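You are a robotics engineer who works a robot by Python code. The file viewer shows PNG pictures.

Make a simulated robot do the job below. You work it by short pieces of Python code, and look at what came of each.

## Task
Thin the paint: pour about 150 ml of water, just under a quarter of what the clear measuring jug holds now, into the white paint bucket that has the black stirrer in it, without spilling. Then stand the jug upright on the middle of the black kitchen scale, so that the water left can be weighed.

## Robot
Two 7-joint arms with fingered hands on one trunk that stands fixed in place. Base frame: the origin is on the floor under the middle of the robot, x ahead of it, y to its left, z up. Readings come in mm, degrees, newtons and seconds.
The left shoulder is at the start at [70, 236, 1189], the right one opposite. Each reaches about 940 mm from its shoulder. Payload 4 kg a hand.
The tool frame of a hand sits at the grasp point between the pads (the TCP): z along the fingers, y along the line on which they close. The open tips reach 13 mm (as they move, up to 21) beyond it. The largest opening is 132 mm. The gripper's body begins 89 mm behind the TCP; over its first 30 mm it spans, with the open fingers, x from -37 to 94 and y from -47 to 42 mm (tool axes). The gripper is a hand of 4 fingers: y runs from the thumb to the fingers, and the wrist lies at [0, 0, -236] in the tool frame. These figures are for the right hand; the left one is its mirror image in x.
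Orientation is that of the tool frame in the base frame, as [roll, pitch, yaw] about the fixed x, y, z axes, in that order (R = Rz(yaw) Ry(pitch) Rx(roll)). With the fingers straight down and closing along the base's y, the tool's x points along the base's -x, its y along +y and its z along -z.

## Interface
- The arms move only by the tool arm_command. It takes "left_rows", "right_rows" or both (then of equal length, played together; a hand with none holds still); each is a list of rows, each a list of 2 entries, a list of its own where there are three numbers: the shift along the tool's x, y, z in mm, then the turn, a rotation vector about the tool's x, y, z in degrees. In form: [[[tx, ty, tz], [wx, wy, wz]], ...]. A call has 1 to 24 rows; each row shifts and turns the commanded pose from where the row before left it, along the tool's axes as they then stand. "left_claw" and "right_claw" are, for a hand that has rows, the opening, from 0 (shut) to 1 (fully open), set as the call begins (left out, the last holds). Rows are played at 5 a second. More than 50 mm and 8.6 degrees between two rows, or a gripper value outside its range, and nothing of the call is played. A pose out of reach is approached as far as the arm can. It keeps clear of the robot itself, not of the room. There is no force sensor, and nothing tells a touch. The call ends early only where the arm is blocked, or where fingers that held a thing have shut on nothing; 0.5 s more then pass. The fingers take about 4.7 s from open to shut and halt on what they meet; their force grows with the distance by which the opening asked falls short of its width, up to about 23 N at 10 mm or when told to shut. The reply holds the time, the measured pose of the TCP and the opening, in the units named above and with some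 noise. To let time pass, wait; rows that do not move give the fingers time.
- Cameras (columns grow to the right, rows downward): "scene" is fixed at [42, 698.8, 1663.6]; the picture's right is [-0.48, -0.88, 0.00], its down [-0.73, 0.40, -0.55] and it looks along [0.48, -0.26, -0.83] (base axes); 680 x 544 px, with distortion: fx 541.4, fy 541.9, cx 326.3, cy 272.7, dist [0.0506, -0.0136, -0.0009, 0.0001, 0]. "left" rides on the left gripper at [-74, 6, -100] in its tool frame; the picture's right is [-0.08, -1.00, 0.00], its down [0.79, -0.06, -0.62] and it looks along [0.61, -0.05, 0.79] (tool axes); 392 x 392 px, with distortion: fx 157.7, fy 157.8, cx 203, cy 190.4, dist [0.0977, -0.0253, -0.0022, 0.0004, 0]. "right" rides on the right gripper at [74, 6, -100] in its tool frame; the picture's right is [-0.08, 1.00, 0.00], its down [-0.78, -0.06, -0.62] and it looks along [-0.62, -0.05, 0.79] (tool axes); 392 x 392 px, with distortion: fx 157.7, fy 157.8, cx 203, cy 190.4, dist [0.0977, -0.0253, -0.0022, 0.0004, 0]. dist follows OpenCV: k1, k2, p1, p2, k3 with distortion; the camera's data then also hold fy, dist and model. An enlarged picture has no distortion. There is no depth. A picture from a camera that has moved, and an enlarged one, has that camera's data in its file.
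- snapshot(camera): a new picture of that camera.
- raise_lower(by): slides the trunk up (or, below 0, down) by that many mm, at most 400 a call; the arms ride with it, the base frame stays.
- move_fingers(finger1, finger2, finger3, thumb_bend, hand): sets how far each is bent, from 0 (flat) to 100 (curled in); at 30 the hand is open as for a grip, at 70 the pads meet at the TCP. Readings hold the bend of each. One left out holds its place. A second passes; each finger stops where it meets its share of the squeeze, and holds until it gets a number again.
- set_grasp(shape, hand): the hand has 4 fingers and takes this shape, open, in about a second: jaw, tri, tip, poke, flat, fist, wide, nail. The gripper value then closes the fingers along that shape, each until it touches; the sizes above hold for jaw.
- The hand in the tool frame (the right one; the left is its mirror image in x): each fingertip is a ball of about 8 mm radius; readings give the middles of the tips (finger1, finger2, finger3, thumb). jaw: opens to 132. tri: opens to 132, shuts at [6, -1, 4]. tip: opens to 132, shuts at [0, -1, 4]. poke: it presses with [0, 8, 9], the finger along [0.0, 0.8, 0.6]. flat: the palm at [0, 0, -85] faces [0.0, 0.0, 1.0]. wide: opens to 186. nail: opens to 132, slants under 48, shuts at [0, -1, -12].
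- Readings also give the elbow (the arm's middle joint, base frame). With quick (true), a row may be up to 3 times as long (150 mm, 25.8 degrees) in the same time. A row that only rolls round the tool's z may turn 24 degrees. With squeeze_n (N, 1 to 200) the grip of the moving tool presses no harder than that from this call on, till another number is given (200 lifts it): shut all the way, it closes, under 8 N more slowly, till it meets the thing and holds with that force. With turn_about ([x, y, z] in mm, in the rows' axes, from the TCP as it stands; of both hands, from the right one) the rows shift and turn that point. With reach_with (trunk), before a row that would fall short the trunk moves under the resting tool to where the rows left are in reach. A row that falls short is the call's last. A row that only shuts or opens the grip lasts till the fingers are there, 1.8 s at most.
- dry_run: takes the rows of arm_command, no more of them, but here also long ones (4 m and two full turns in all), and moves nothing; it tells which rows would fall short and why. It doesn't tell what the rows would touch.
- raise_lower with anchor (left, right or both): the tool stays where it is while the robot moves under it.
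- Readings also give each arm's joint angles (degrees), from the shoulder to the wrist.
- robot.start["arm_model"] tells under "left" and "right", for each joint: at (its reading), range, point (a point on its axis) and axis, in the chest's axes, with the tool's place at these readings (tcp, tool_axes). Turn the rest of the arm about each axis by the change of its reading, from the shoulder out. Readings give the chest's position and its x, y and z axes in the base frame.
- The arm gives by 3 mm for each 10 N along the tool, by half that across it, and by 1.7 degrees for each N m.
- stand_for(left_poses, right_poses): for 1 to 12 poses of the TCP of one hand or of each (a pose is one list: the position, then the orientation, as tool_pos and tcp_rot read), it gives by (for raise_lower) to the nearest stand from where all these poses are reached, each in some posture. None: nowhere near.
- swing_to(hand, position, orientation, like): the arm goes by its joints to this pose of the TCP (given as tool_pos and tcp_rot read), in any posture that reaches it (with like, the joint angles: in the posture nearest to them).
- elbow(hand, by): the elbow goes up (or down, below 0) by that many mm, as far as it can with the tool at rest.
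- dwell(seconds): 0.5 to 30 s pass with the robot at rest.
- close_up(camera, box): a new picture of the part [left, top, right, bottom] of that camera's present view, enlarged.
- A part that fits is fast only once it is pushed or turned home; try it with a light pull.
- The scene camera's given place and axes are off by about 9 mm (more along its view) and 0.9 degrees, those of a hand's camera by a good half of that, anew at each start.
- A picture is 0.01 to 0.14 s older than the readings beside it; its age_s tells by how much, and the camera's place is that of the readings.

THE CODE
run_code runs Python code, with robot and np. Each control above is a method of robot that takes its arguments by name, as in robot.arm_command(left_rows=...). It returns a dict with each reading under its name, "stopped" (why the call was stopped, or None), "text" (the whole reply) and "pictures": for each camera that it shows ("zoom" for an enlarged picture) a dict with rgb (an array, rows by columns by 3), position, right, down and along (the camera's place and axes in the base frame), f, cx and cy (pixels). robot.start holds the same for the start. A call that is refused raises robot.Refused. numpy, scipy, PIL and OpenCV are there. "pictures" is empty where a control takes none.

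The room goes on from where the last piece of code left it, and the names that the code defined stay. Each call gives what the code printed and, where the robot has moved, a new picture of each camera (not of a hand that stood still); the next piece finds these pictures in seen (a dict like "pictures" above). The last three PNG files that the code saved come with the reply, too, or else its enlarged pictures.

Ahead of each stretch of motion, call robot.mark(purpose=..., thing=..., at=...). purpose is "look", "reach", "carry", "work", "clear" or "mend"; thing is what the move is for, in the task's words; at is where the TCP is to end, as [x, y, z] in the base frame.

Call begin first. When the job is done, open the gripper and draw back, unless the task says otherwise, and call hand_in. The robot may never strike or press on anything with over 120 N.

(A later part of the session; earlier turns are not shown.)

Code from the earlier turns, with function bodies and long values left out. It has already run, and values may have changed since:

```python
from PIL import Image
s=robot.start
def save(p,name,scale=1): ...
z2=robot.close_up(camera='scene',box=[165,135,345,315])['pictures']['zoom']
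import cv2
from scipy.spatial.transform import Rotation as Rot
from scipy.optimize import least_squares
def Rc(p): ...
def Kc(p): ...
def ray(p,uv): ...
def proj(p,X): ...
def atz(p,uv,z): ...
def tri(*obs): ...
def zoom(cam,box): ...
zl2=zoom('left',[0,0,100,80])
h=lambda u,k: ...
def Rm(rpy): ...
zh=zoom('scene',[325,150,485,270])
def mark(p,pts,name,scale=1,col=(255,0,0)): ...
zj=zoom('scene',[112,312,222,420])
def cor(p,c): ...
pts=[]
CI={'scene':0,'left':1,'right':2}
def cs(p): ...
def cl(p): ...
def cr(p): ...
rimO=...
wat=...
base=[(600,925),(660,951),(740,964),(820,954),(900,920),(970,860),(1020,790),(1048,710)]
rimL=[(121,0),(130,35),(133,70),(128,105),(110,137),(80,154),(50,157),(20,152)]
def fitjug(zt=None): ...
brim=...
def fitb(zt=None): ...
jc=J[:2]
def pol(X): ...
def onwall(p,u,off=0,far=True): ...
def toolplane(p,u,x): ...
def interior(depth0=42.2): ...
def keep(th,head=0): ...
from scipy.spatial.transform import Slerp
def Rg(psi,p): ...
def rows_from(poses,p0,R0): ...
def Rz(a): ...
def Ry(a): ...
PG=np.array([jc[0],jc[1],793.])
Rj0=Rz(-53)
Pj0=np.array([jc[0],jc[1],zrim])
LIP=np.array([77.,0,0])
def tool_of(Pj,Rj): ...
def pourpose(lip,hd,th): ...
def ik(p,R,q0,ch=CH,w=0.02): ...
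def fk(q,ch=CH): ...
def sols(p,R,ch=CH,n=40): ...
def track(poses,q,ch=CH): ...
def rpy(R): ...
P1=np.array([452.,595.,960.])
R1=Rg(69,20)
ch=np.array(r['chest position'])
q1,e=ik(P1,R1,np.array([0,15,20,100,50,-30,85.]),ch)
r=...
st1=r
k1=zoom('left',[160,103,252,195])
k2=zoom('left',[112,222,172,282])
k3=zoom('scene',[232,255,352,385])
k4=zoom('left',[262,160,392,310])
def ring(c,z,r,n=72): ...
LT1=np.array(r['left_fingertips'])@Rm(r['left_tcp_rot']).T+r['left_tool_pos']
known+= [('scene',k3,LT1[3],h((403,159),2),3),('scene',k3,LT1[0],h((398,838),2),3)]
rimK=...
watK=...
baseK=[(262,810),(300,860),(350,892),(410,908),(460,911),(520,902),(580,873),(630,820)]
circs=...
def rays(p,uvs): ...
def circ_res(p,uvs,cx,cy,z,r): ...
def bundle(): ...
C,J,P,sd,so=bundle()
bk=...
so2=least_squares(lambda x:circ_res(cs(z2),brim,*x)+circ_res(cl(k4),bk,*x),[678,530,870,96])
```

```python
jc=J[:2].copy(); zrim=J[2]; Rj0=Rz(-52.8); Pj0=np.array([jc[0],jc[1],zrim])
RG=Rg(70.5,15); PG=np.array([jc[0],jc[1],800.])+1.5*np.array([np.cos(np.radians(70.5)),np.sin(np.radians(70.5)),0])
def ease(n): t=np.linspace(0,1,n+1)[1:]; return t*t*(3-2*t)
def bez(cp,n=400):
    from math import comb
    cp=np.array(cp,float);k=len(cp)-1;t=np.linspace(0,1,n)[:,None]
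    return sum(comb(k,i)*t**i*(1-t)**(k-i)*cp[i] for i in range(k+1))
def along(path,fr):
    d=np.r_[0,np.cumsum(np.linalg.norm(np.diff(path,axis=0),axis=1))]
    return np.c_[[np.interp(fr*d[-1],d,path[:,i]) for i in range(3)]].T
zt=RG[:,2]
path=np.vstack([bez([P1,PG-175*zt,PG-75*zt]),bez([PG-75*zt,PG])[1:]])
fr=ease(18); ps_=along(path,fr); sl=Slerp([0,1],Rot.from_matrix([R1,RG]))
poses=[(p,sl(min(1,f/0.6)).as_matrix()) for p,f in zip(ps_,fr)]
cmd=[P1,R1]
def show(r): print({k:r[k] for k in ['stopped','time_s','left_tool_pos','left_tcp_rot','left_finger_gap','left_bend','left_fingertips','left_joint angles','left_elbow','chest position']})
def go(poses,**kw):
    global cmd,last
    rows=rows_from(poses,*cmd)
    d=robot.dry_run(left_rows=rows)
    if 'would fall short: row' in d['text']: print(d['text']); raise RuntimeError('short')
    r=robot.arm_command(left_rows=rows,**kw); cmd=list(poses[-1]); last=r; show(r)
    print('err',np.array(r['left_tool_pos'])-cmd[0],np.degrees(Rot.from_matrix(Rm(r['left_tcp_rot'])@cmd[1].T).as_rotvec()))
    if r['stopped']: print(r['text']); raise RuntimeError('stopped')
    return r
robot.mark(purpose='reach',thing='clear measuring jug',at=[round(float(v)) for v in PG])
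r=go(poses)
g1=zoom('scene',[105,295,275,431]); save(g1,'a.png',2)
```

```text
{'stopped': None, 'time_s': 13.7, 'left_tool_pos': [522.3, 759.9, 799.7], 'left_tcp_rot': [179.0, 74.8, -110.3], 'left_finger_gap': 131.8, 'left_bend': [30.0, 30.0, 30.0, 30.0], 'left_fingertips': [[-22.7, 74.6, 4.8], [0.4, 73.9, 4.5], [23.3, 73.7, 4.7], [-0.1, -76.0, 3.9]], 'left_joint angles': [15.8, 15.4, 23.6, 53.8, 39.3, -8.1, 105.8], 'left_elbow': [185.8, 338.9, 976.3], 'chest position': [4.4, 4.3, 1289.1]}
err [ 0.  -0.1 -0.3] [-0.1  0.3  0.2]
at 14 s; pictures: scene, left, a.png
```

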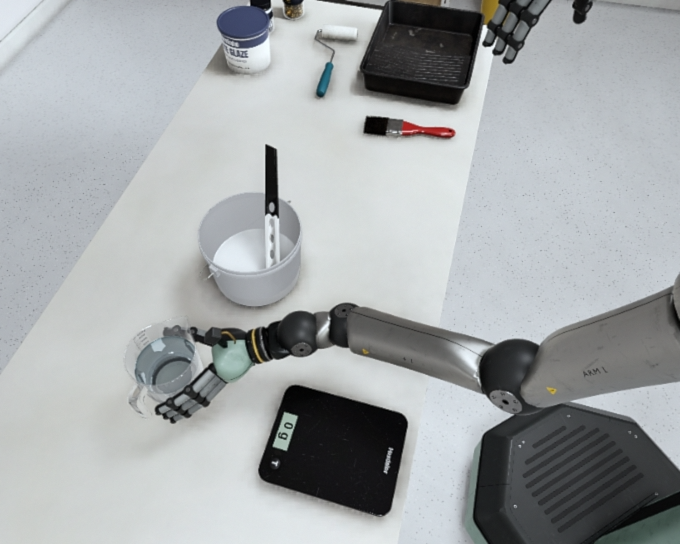

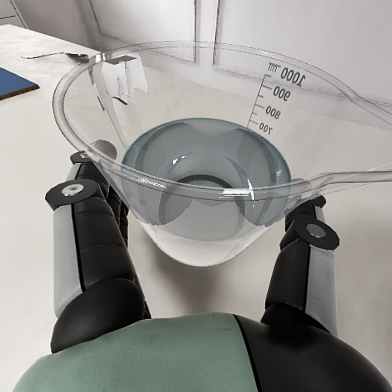

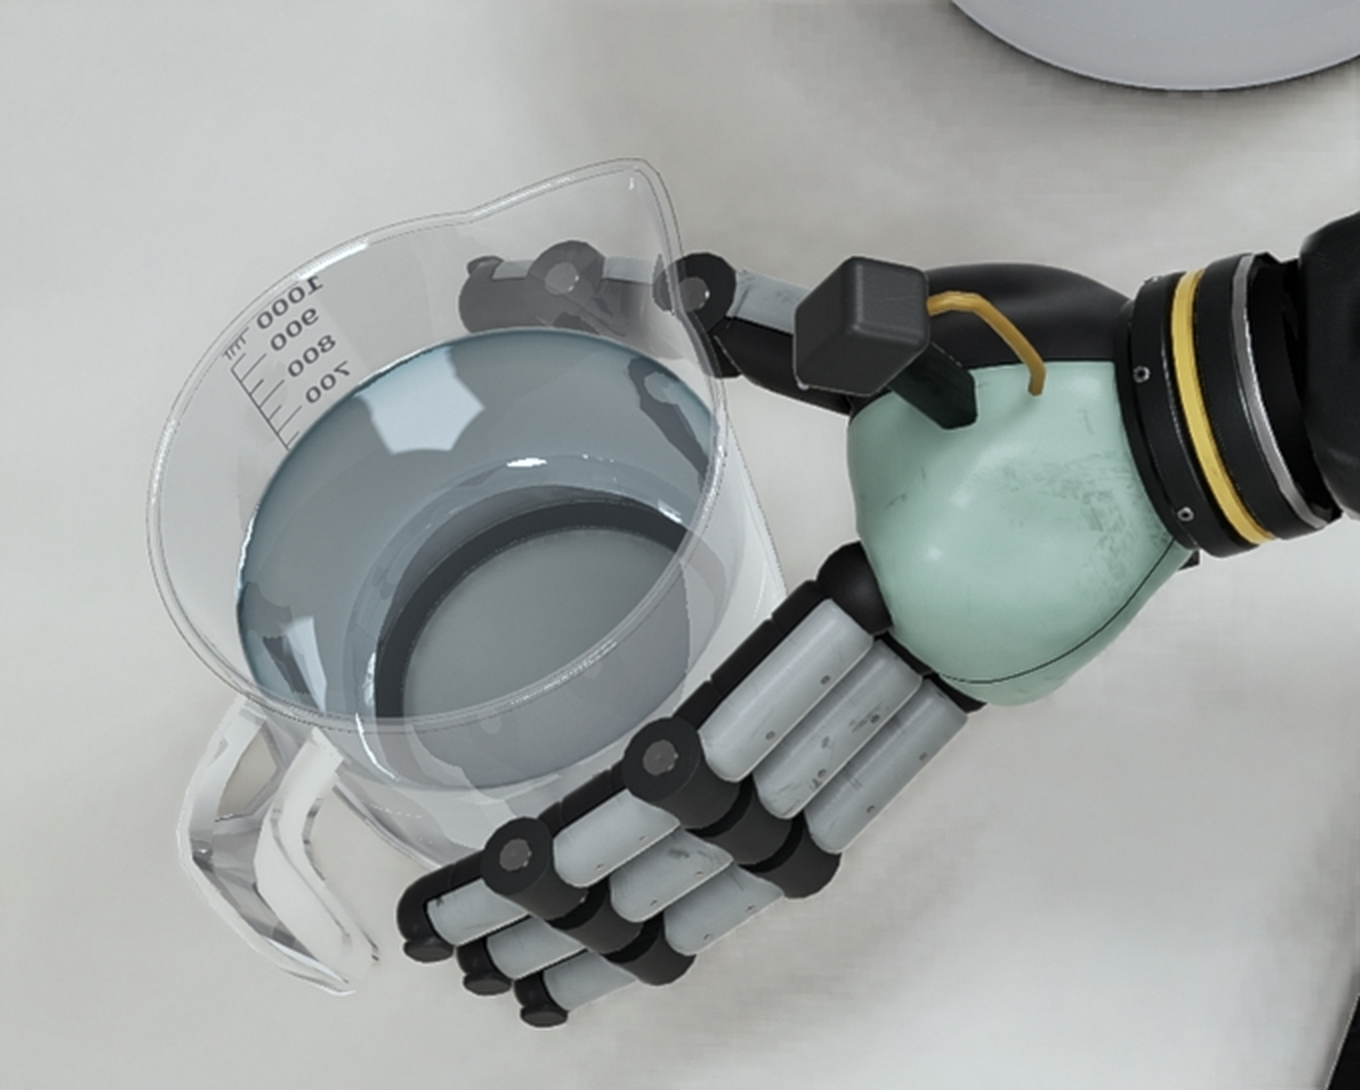

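```python
ref_open=dict(st=r,full=seen['left'],marks=zoom('left',[220,55,330,165]),wat=zoom('left',[112,75,302,265]))
mark(cl(seen['left']),np.vstack([ring(jc,J[2],J[3],72),ring(jc,J[4],J[5],72),ring(jc,J[6],J[7],72)]),'a.png',3)
save(ref_open['marks'],'b.png',2.5)
```

```text
at 14 s; pictures: a.png, b.png
```

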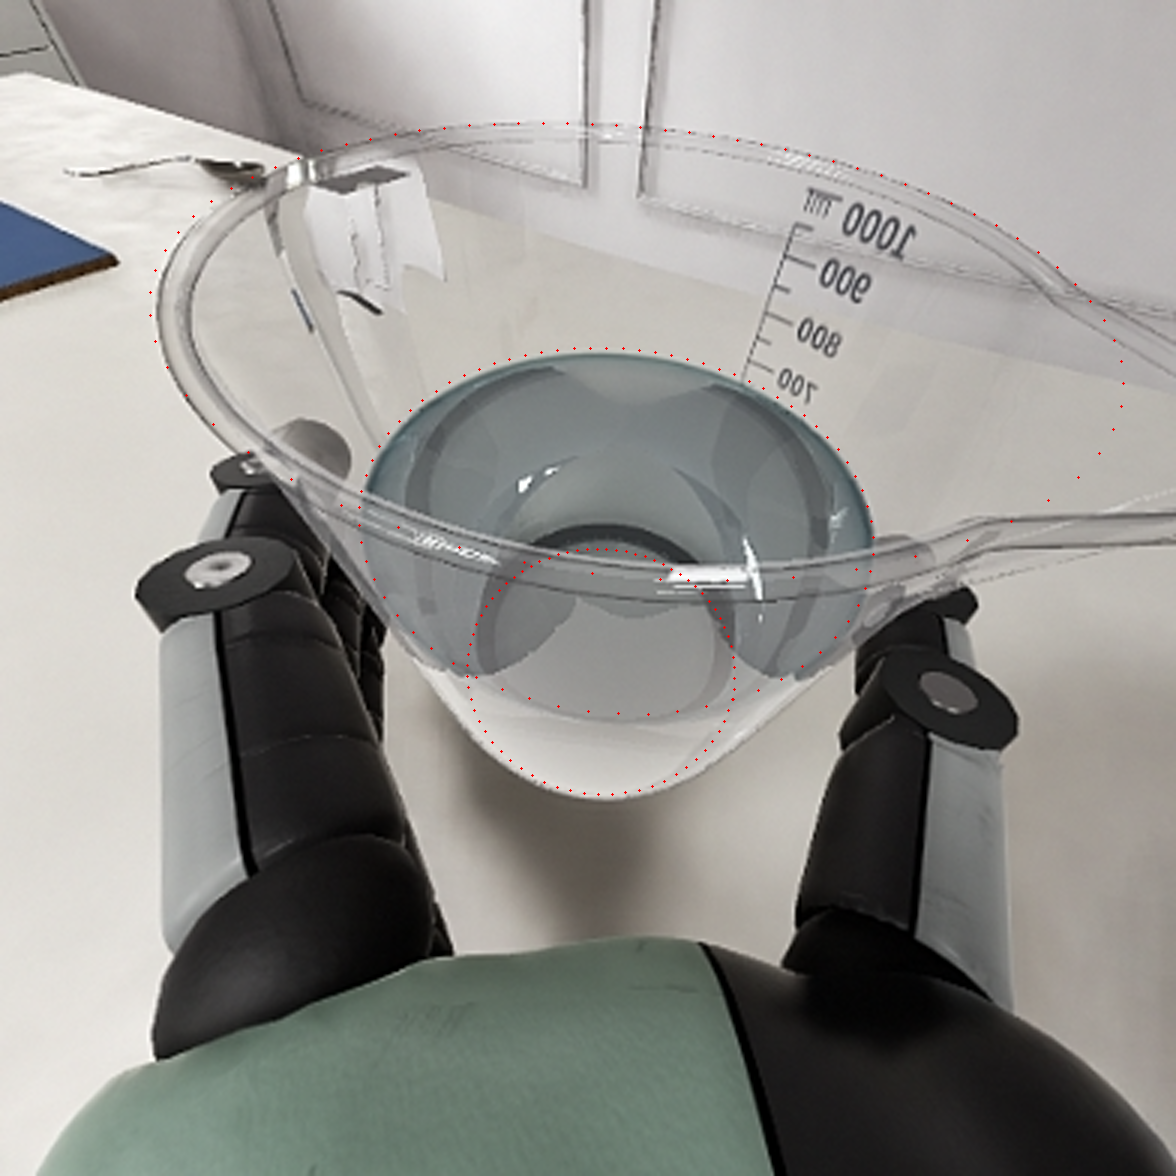

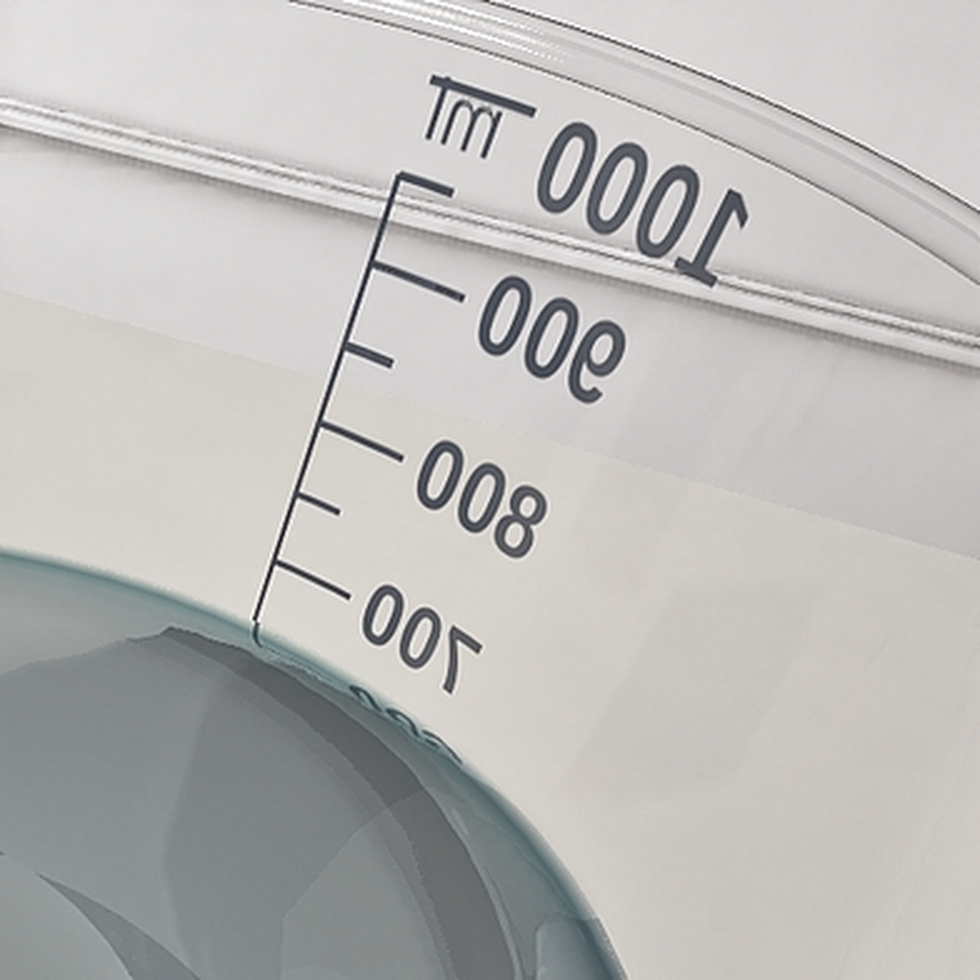

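```python
r=robot.arm_command(left_rows=[[[0,0,0],[0,0,0]]],left_claw=0); show(r)
g2=zoom('scene',[105,295,275,431]); save(g2,'a.png',2)
ref_closed=dict(st=r,full=robot.snapshot(camera='left')['pictures']['left'],marks=zoom('left',[220,55,330,165]))
mark(cl(ref_closed['full']),np.vstack([ring(jc,J[2],J[3],72),ring(jc,J[4],J[5],72),ring(jc,J[6],J[7],72)]),'b.png',3)
```

```text
{'stopped': None, 'time_s': 16.2, 'left_tool_pos': [522.0, 760.3, 799.5], 'left_tcp_rot': [179.1, 74.9, -110.4], 'left_finger_gap': 98.3, 'left_bend': [39.0, 40.0, 41.0, 41.0], 'left_fingertips': [[-22.9, 57.9, 5.6], [0.2, 58.0, 6.5], [24.2, 55.7, 4.7], [0.1, -57.4, 4.1]], 'left_joint angles': [15.7, 15.4, 23.7, 53.9, 39.1, -8.2, 105.8], 'left_elbow': [187.7, 339.8, 977.5], 'chest position': [4.2, 4.6, 1289.1]}
at 16 s; pictures: scene, left, a.png, b.png
```

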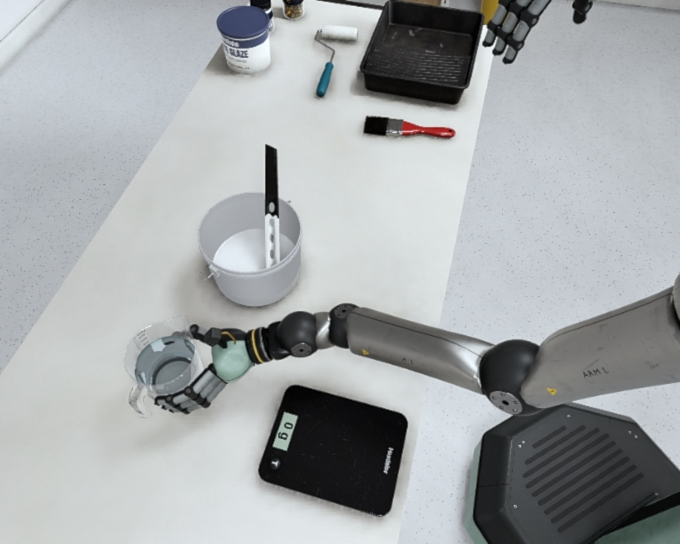

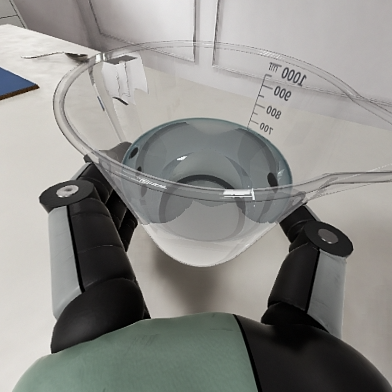

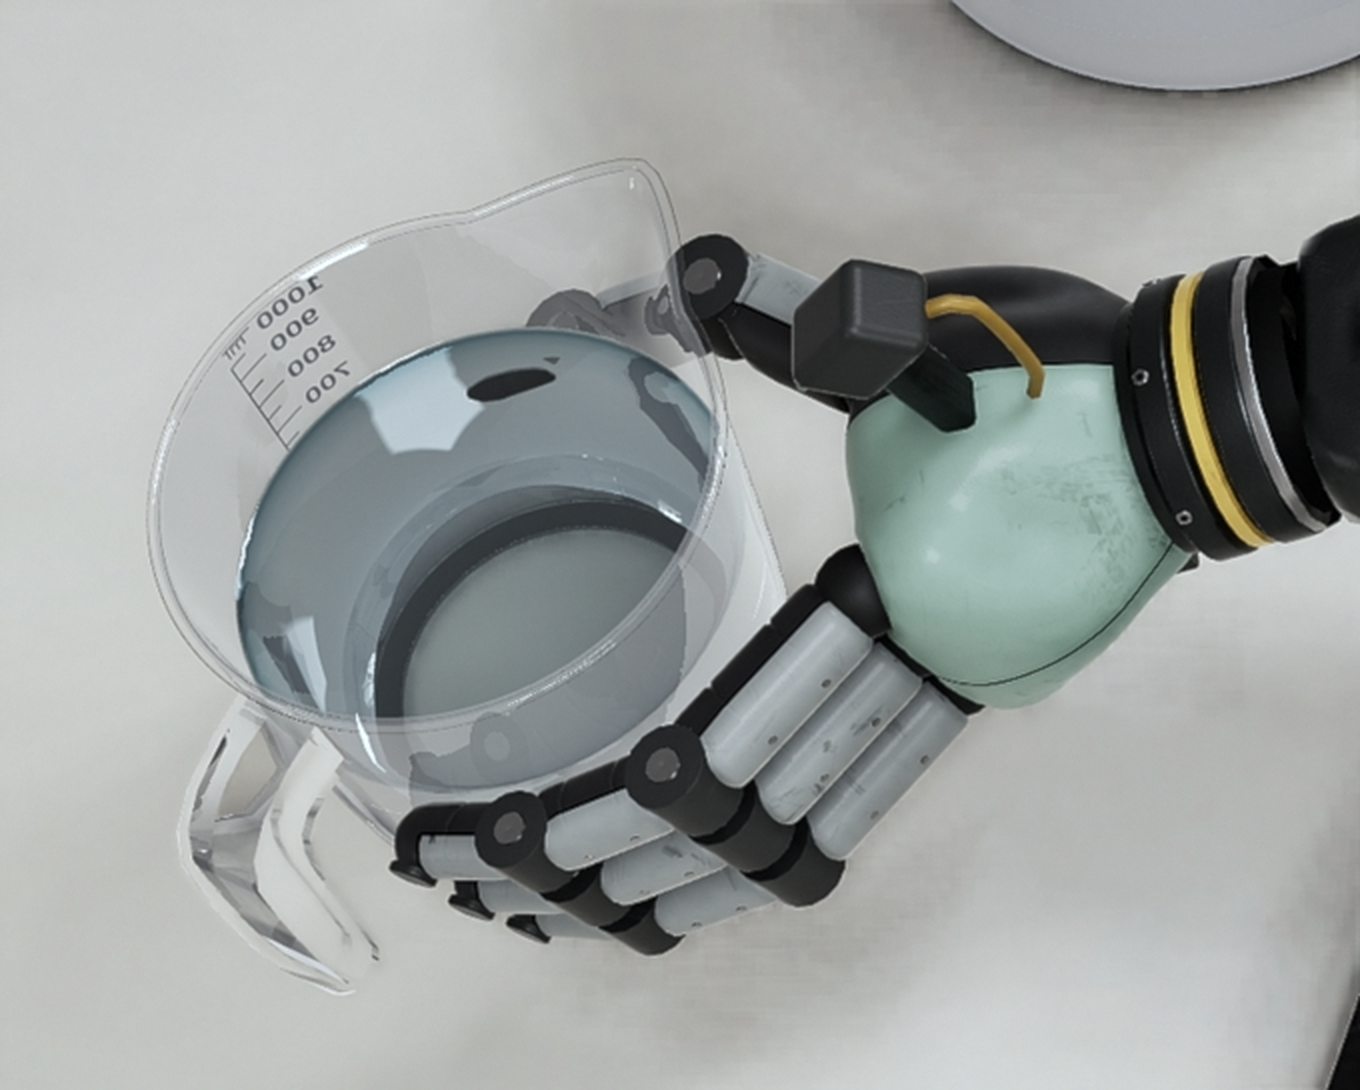

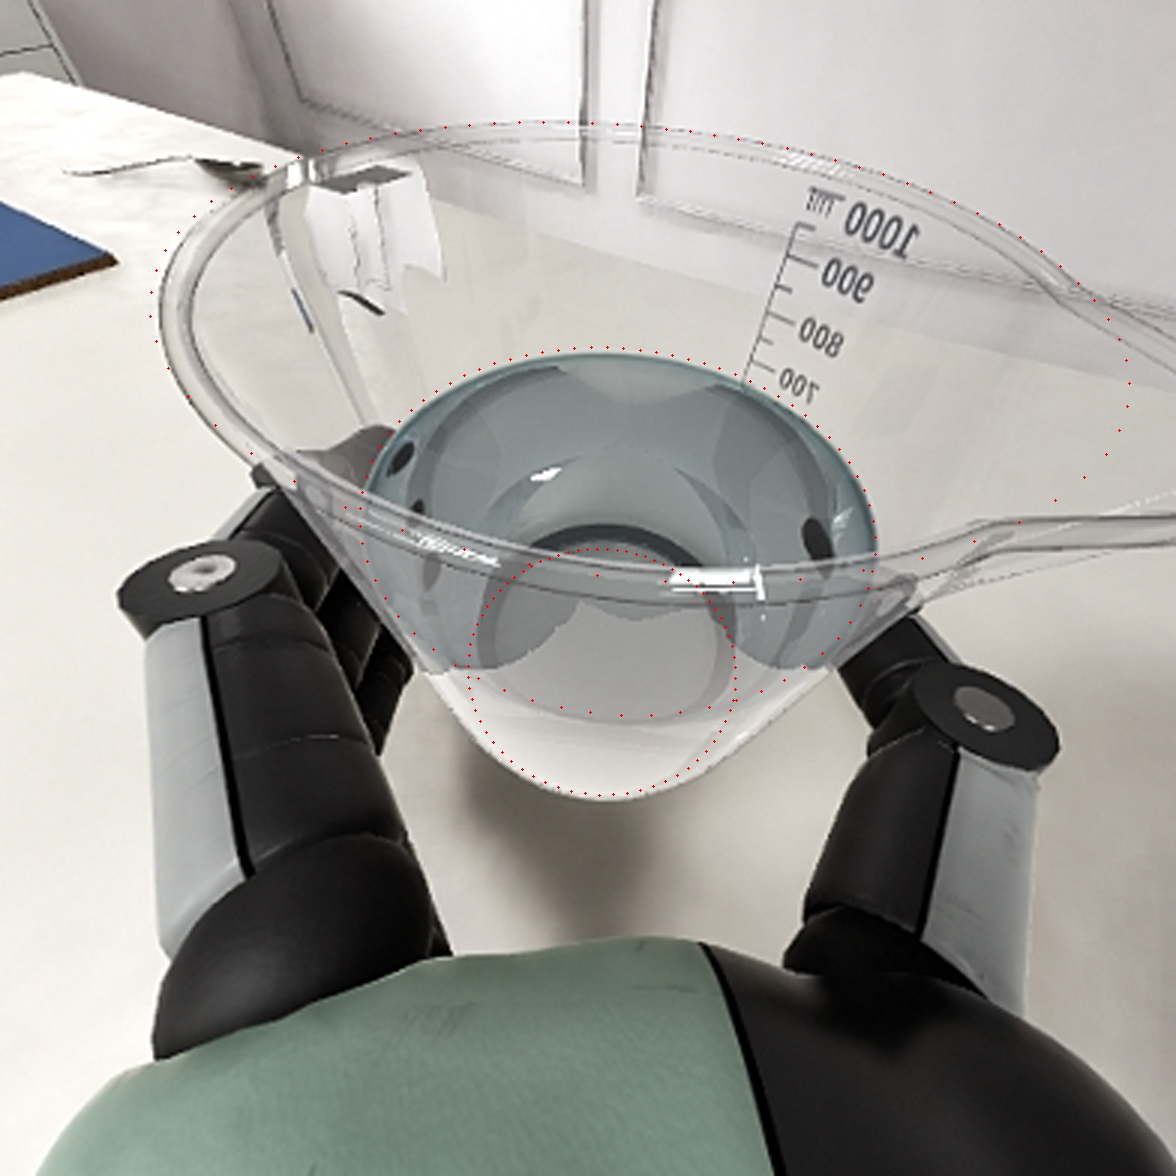

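```python
stG=ref_closed['st']; RtG=Rm(stG['left_tcp_rot']); PtG=np.array(stG['left_tool_pos'])
Rjt=Rj0.T@RtG; Pjt=Rj0.T@(PtG-Pj0); LIP=np.array([76.8,0,-1.])
robot.mark(purpose='carry',thing='clear measuring jug',at=[645,672,935])
r=go([(PG+[0,0,45*f],RG) for f in ease(5)])
lift=dict(st=r,full=robot.snapshot(camera='left')['pictures']['left'],marks=zoom('left',[220,55,330,165]))
def side(ps,name,scale=2): 
    a=np.hstack([p['rgb'] for p in ps]); Image.fromarray(a).resize((int(a.shape[1]*scale),int(a.shape[0]*scale)),Image.LANCZOS).save(name)
side([ref_closed['marks'],lift['marks']],'a.png'); side([ref_closed['full'],lift['full']],'b.png')
```

```text
{'stopped': None, 'time_s': 17.6, 'left_tool_pos': [521.9, 760.5, 844.4], 'left_tcp_rot': [179.1, 74.8, -110.4], 'left_finger_gap': 97.4, 'left_bend': [40.0, 40.0, 41.0, 41.0], 'left_fingertips': [[-22.9, 57.9, 5.6], [0.2, 58.0, 6.5], [24.2, 55.7, 4.7], [0.1, -57.4, 4.1]], 'left_joint angles': [12.9, 14.9, 24.1, 65.5, 40.3, -15.5, 100.5], 'left_elbow': [173.3, 335.7, 974.5], 'chest position': [5.2, 4.3, 1289.5]}
err [-0.4  0.5 -0.6] [-0.1  0.3 -0. ]
at 18 s; pictures: scene, left, a.png, b.png
```

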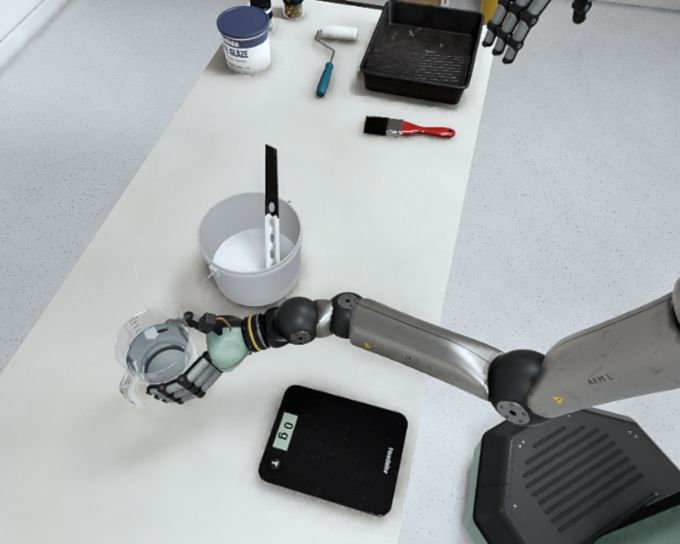

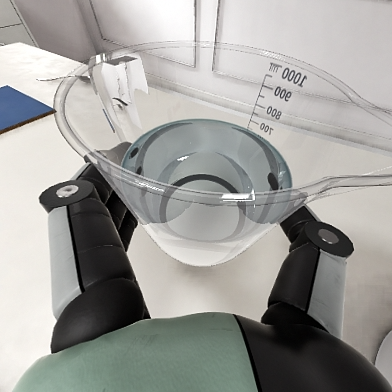

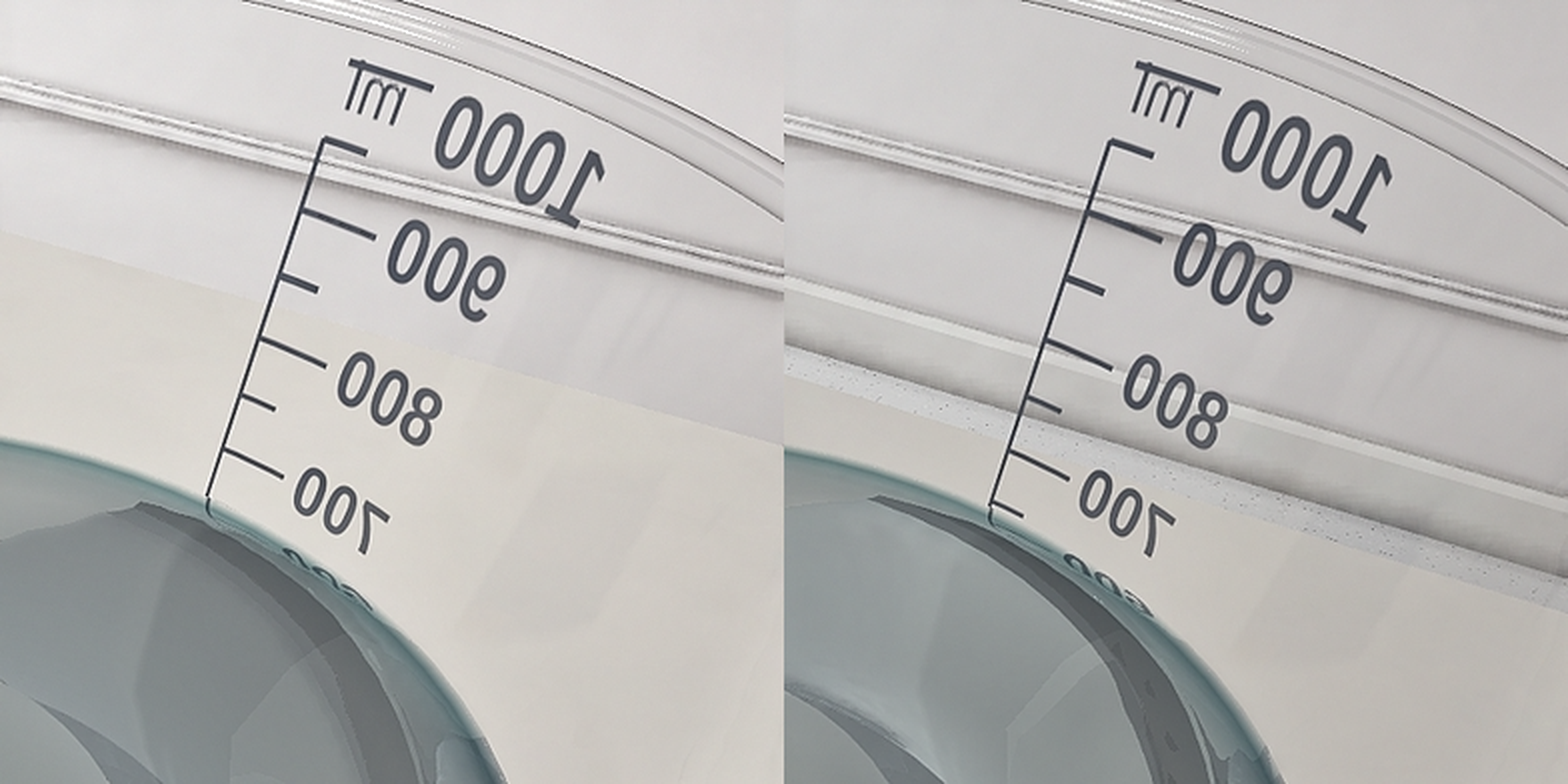

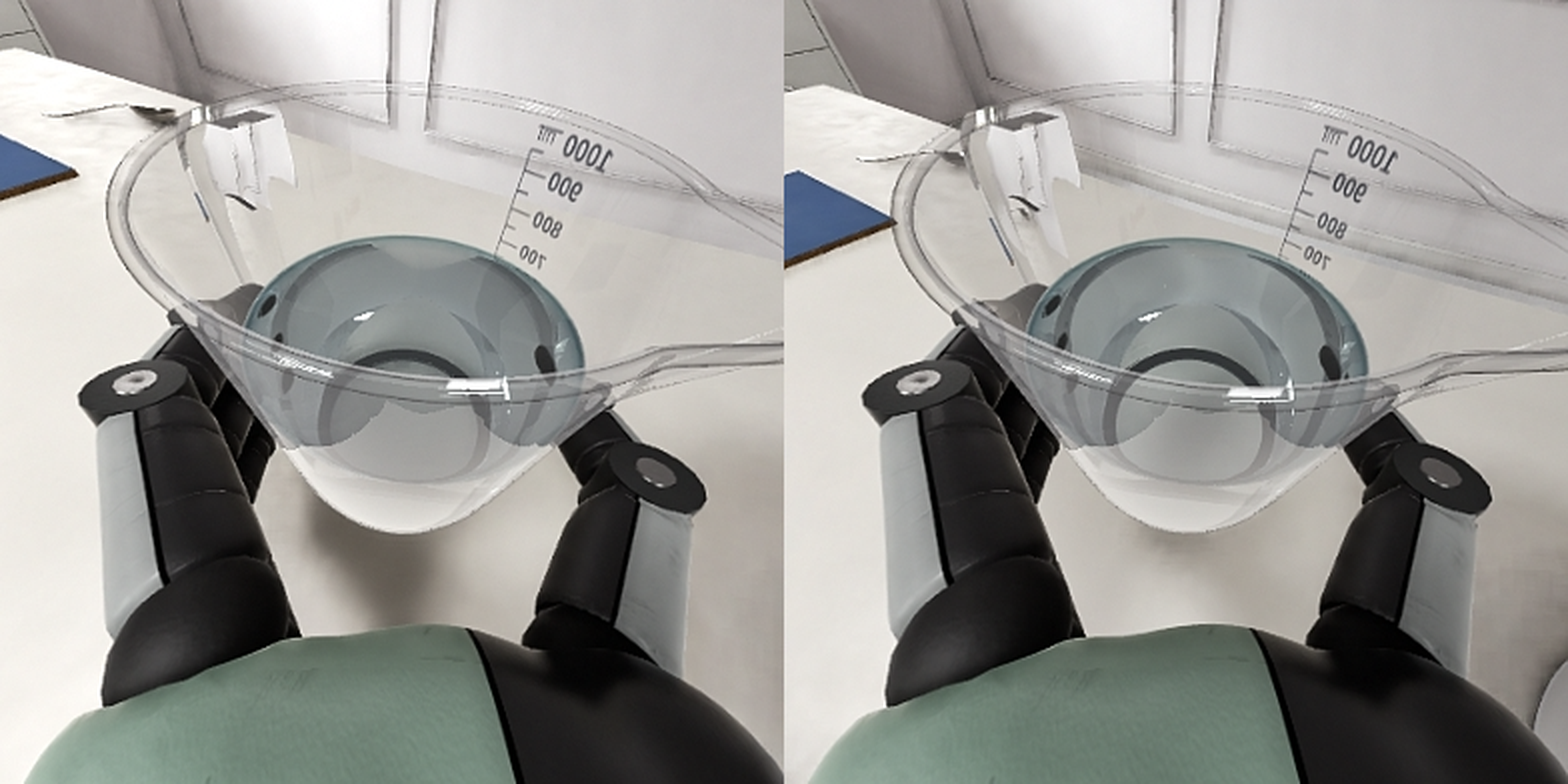

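```python
BC=np.array([680.,529.]); BZ=873.
def seg(a,b,ra,rb,n=6): return [np.r_[np.array(a)+(np.array(b)-np.array(a))*t,ra+(rb-ra)*t] for t in np.linspace(0,1,n)]
HS={'thumb':np.array(seg([0,-30,-88],[0,-62,-51],14,15)+seg([0,-62,-51],[0,-64,-19],15,14)+seg([0,-64,-19],[0,-57,4],14,11)),
'palm':np.array([[x,y,z,15] for x in (-25,0,25) for y in (-32,-16,0,14,27) for z in (-100,-112,-125)]),
'wrist':np.array(seg([0,0,-138],[0,0,-185],38,38)+[[0,0,-236,52]]),
'fingers':np.array(sum([seg([x,30,-88],[x,60,-52],12,14)+seg([x,60,-52],[x,60,5],14,12) for x in (-23,0,23)],[]))}
JS=np.vstack([np.c_[ring([0,0],z,58+z*0.066,48),np.zeros(48)] for z in np.linspace(-129,0,20)])
lug=atz(cs(z2),(215,408),860); print('lug',lug,atz(cs(z2),(172,432),850))
OB=np.vstack([ring(BC,z,rr,120) for z,rr in [(BZ,97),(BZ-8,101),(850,96),(820,93),(790,91),(760,88)]]+[lug,atz(cs(z2),(172,432),850)]+[np.array([661,500,801.])+t*np.array([18.6,-11.3,21]) for t in np.linspace(0,8,20)])
def clear(p,R):
    out={}
    for k,S in HS.items():
        W=S[:,:3]@R.T+p; out[k]=round(float((np.linalg.norm(W[:,None]-OB[None],axis=2).min(1)-S[:,3]).min()))
    Rj=R@Rjt.T; Pj=p-Rj@Pjt; W=JS[:,:3]@Rj.T+Pj; out['jug']=round(float(np.linalg.norm(W[:,None]-OB[None],axis=2).min()))
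    return out
for hd in (-65,-80):
  for lipxy in ([675,575],[690,578]):
    for lz in (945,960,975):
        print(hd,lipxy,lz,[(th,clear(*pourpose(lipxy+[lz],hd,th))) for th in (27,40)])
```

```text
lug [638.7 620.3 860. ] [642.5 648.3 850. ]
-65 [675, 575] 945 [(27, {'thumb': 5, 'palm': -6, 'wrist': 8, 'fingers': 46, 'jug': 2}), (40, {'thumb': 14, 'palm': -3, 'wrist': 14, 'fingers': 63, 'jug': 27})]
-65 [675, 575] 960 [(27, {'thumb': 20, 'palm': 7, 'wrist': 22, 'fingers': 56, 'jug': 9}), (40, {'thumb': 29, 'palm': 12, 'wrist': 28, 'fingers': 74, 'jug': 37})]
-65 [675, 575] 975 [(27, {'thumb': 35, 'palm': 22, 'wrist': 36, 'fingers': 67, 'jug': 24}), (40, {'thumb': 43, 'palm': 27, 'wrist': 42, 'fingers': 86, 'jug': 50})]
-65 [690, 578] 945 [(27, {'thumb': 5, 'palm': -1, 'wrist': 4, 'fingers': 38, 'jug': 3}), (40, {'thumb': 14, 'palm': -1, 'wrist': 9, 'fingers': 56, 'jug': 26})]
-65 [690, 578] 960 [(27, {'thumb': 20, 'palm': 13, 'wrist': 19, 'fingers': 49, 'jug': 9}), (40, {'thumb': 28, 'palm': 13, 'wrist': 23, 'fingers': 68, 'jug': 36})]
-65 [690, 578] 975 [(27, {'thumb': 35, 'palm': 26, 'wrist': 34, 'fingers': 61, 'jug': 24}), (40, {'thumb': 43, 'palm': 27, 'wrist': 37, 'fingers': 81, 'jug': 49})]
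-80 [675, 575] 945 [(27, {'thumb': 5, 'palm': -8, 'wrist': 13, 'fingers': 53, 'jug': 5}), (40, {'thumb': 14, 'palm': 3, 'wrist': 20, 'fingers': 69, 'jug': 31})]
-80 [675, 575] 960 [(27, {'thumb': 20, 'palm': 7, 'wrist': 26, 'fingers': 62, 'jug': 13}), (40, {'thumb': 28, 'palm': 15, 'wrist': 32, 'fingers': 79, 'jug': 41})]
-80 [675, 575] 975 [(27, {'thumb': 35, 'palm': 22, 'wrist': 40, 'fingers': 73, 'jug': 26}), (40, {'thumb': 43, 'palm': 29, 'wrist': 46, 'fingers': 91, 'jug': 53})]
-80 [690, 578] 945 [(27, {'thumb': 5, 'palm': -6, 'wrist': 7, 'fingers': 47, 'jug': 12}), (40, {'thumb': 13, 'palm': -3, 'wrist': 14, 'fingers': 63, 'jug': 33})]
-80 [690, 578] 960 [(27, {'thumb': 20, 'palm': 8, 'wrist': 21, 'fingers': 56, 'jug': 19}), (40, {'thumb': 28, 'palm': 12, 'wrist': 27, 'fingers': 74, 'jug': 43})]
-80 [690, 578] 975 [(27, {'thumb': 35, 'palm': 22, 'wrist': 36, 'fingers': 67, 'jug': 29}), (40, {'thumb': 43, 'palm': 26, 'wrist': 41, 'fingers': 86, 'jug': 54})]
at 18 s; pictures: none, as the robot has not moved
```

```python
HD=-78.; LXY=[683.,572.]
pe,Re=pourpose(LXY+[972],HD,24)
p0=cmd[0].copy(); R0=cmd[1].copy()
path=bez([p0,p0+[0,5,90],pe+[-40,75,8],pe])
t=np.linspace(0,1,21)[1:]; fr=t**3*(10-15*t+6*t*t)*0.5+ease(20)*0.5; ps_=along(path,fr)
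sm=lambda x:(lambda u:u*u*(3-2*u))(np.clip(x,0,1))
poses=[(p,Rz(-52.8+(HD+52.8)*f)@Ry(24*sm((tt-.4)/.6))@Rjt) for p,f,tt in zip(ps_,fr,t)]
cc=[min(clear(*q).values()) for q in poses]; print(cc,pe)
assert min(cc)>=12
robot.mark(purpose='carry',thing='clear measuring jug',at=[round(float(v)) for v in pe])
r=go(poses)
def look():
    return dict(st=last,full=robot.snapshot(camera='left')['pictures']['left'],marks=zoom('left',[220,55,330,165]),sc=zoom('scene',[130,140,330,300]))
o24=look()
def jugpose(st):
    R=Rm(st['left_tcp_rot']); Rj=R@Rjt.T; return np.array(st['left_tool_pos'])-Rj@Pjt,Rj
Pj,Rj=jugpose(r)
mark(cs(o24['sc']),np.vstack([ring([0,0],0,57.9,36)@Rj.T+Pj,[Pj+Rj@LIP-[0,0,d] for d in range(0,200,10)],ring(BC,BZ,96,36)]),'a.png',2)
side([o24['full'],o24['marks']],'b.png')
```

```text
[76, 76, 77, 79, 81, 84, 85, 85, 80, 68, 57, 47, 38, 31, 26, 22, 20, 19, 17, 17] [663.3 670.6 937.9]
{'stopped': None, 'time_s': 22.6, 'left_tool_pos': [663.4, 670.3, 937.9], 'left_tcp_rot': [94.4, 70.2, 142.4], 'left_finger_gap': 96.8, 'left_bend': [40.0, 40.0, 41.0, 41.0], 'left_fingertips': [[-23.6, 57.1, 5.6], [-0.1, 57.1, 5.9], [23.1, 54.9, 5.1], [0.1, -57.4, 4.1]], 'left_joint angles': [14.1, 20.4, 7.7, 69.3, 33.1, -8.6, 86.7], 'left_elbow': [177.5, 363.2, 985.7], 'chest position': [5.6, 4.1, 1289.1]}
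err [ 0.1 -0.3 -0. ] [-0.4 -0.1  0.1]
at 23 s; pictures: scene, left, a.png, b.png
```

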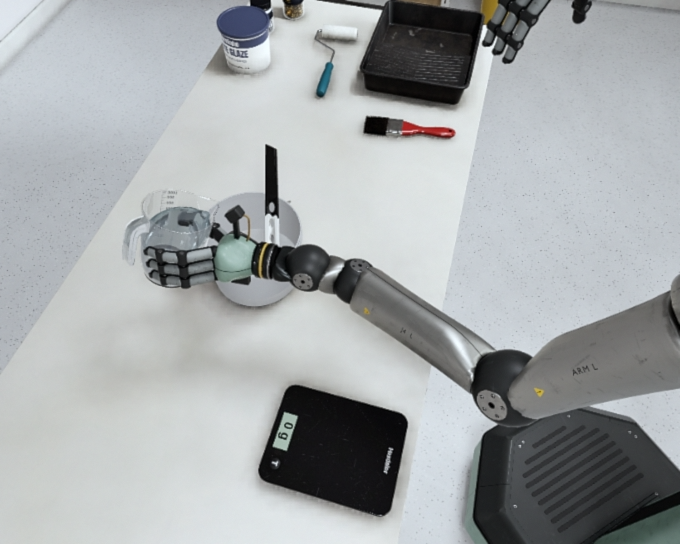

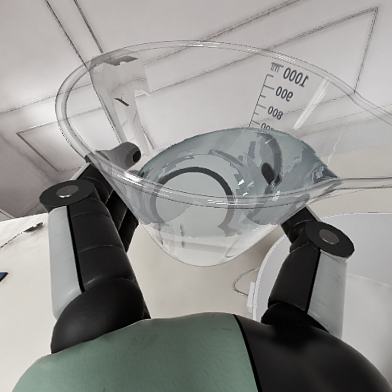

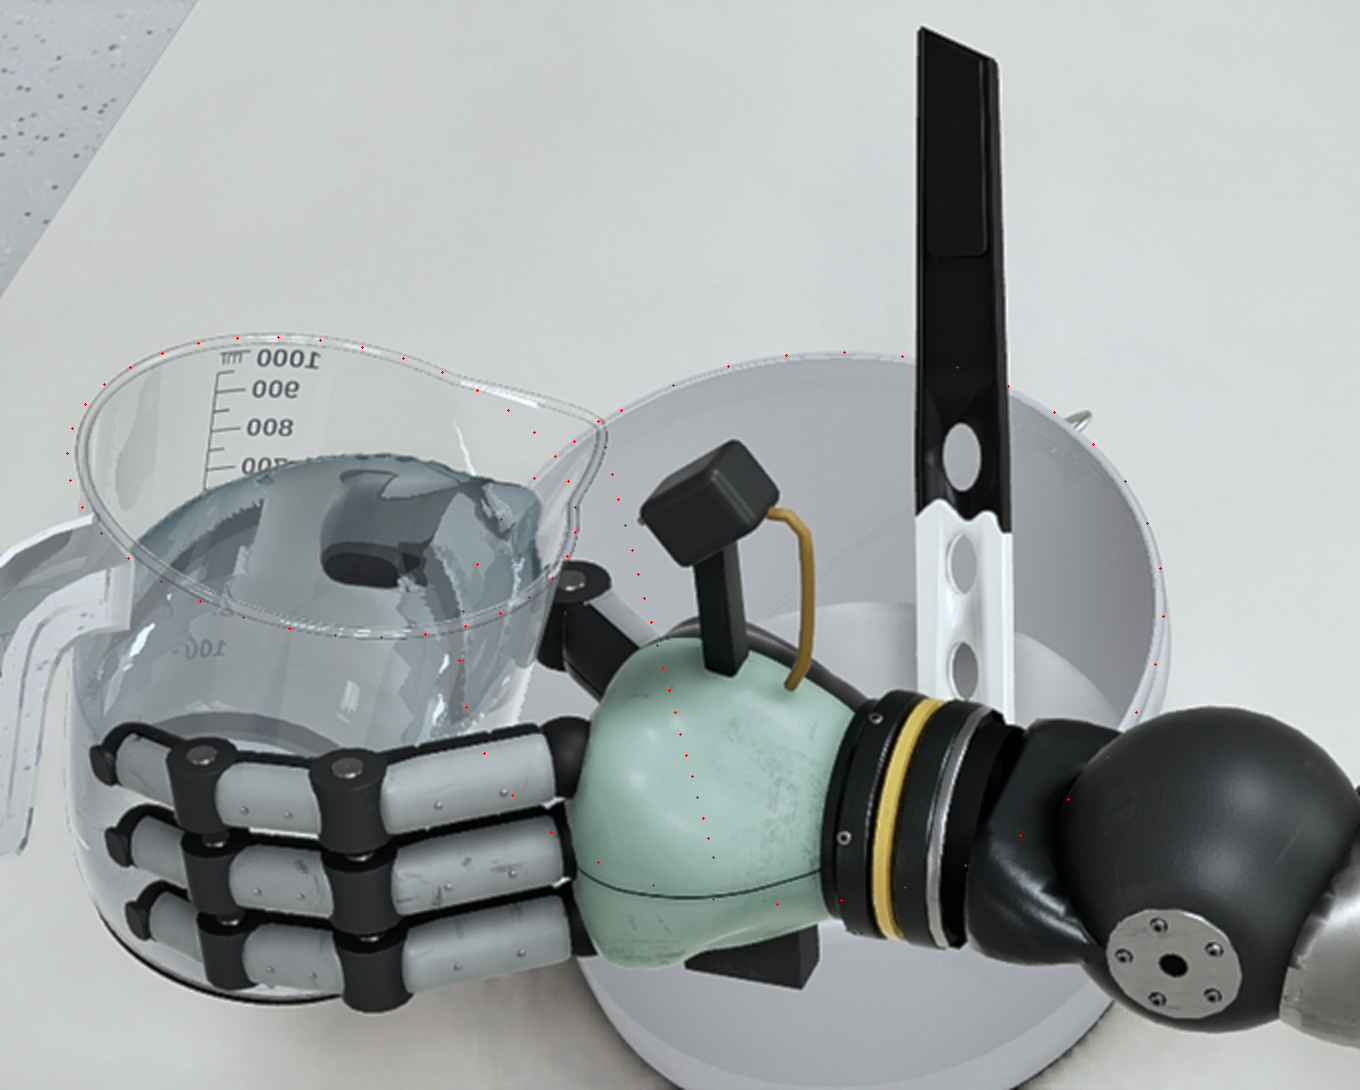

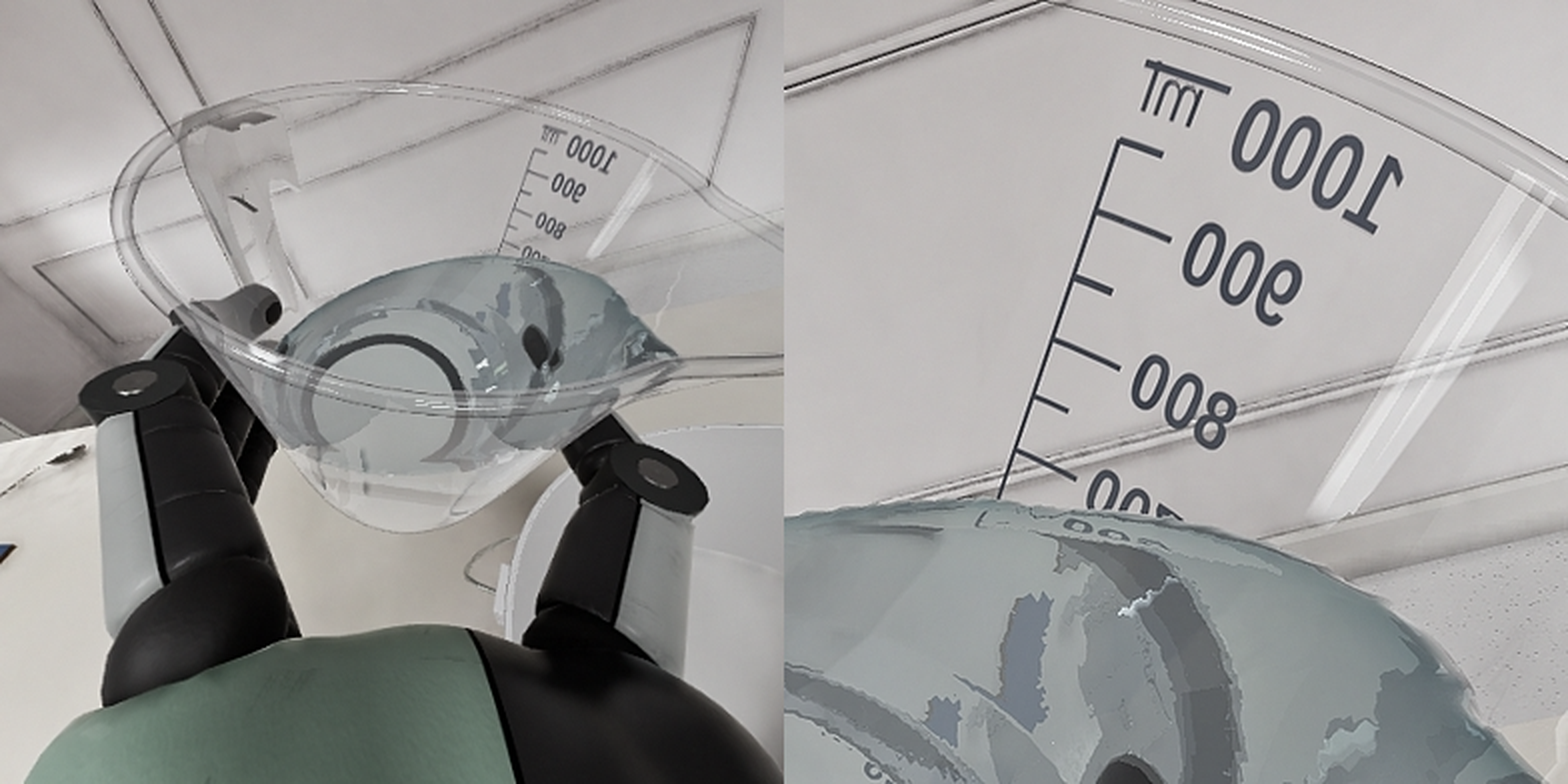

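```python
def intool(p,st):
    R=Rm(st['left_tcp_rot']);q=dict(p); q['position']=R.T@(np.array(p['position'])-st['left_tool_pos'])
    for k in ('right','down','along'): q[k]=R.T@np.array(p[k])
    return q
A_=intool(cs(zh),s); B_=intool(cs(o24['sc']),o24['st']); S_=intool(cs(s['pictures']['scene']),s)
bx=[tri((A_,h(a,1.5)),(B_,h(b,2))) for a,b in [((810,165),(688,968)),((835,12),(805,988)),((908,3),(818,970))]]
print(bx)
print([toolplane(cs(zh),h(u,1.5),x) for u in [(810,165),(835,12),(908,3),(880,130)] for x in (45,55)])
print(tri((A_,h((835,12),1.5)),(intool(cs(k3),st1),h((1260,442),2)),(B_,h((805,988),2))))
for th,lz in ((24,972),(30,970),(40,966),(40,972)):
    p,R=pourpose(LXY+[lz],HD,th)
    W=np.array([b[0] for b in bx])@R.T+p; print(th,W,np.linalg.norm(W[:,:2]-BC,axis=1))
zb=zoom('scene',[205,240,305,320]); save(zb,'a.png',1.5)
zb2=zoom('right',[300,60,392,180]); save(zb2,'b.png',2)
Image.fromarray(s['pictures']['scene']['rgb'][105:205,410:500]).resize((810,900),Image.LANCZOS).save('c.png')
```

```text
[(array([  53.2,    4.7, -103.3]), [0.1, 0.1]), (array([  52.2,    6.1, -134.2]), [0.3, 0.3]), (array([  55.1,   -5. , -133.4]), [0.5, 0.5])]
[array([ 45. ,  -4. , -91.8]), array([  55. ,    6.5, -105.9]), array([  45. ,   -1.3, -124.6]), array([  55. ,    9.1, -137.5]), array([  45. ,  -15.9, -119.6]), array([  55. ,   -5. , -132.7]), array([ 45. , -17.2, -92.8]), array([  55. ,   -6.2, -106.8])]
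(array([  52.4,    6.5, -134.6]), [0.3, 0.4, 0.5])
24 [[576.8 607.9 891.9]
 [555.5 585.6 894. ]
 [562.9 579.8 887.5]] [129.9 136.8 127.6]
30 [[575.1 615.8 896.3]
 [553.8 593.3 896.6]
 [561.1 588.2 889.3]] [136.1 141.6 132.8]
40 [[572.7 627.3 904.7]
 [551.3 605.1 902. ]
 [558.4 601.3 893.7]] [145.5 149.5 141.5]
40 [[572.7 627.3 910.7]
 [551.3 605.1 908. ]
 [558.4 601.3 899.7]] [145.5 149.5 141.5]
at 28 s; pictures: a.png, b.png, c.png
```

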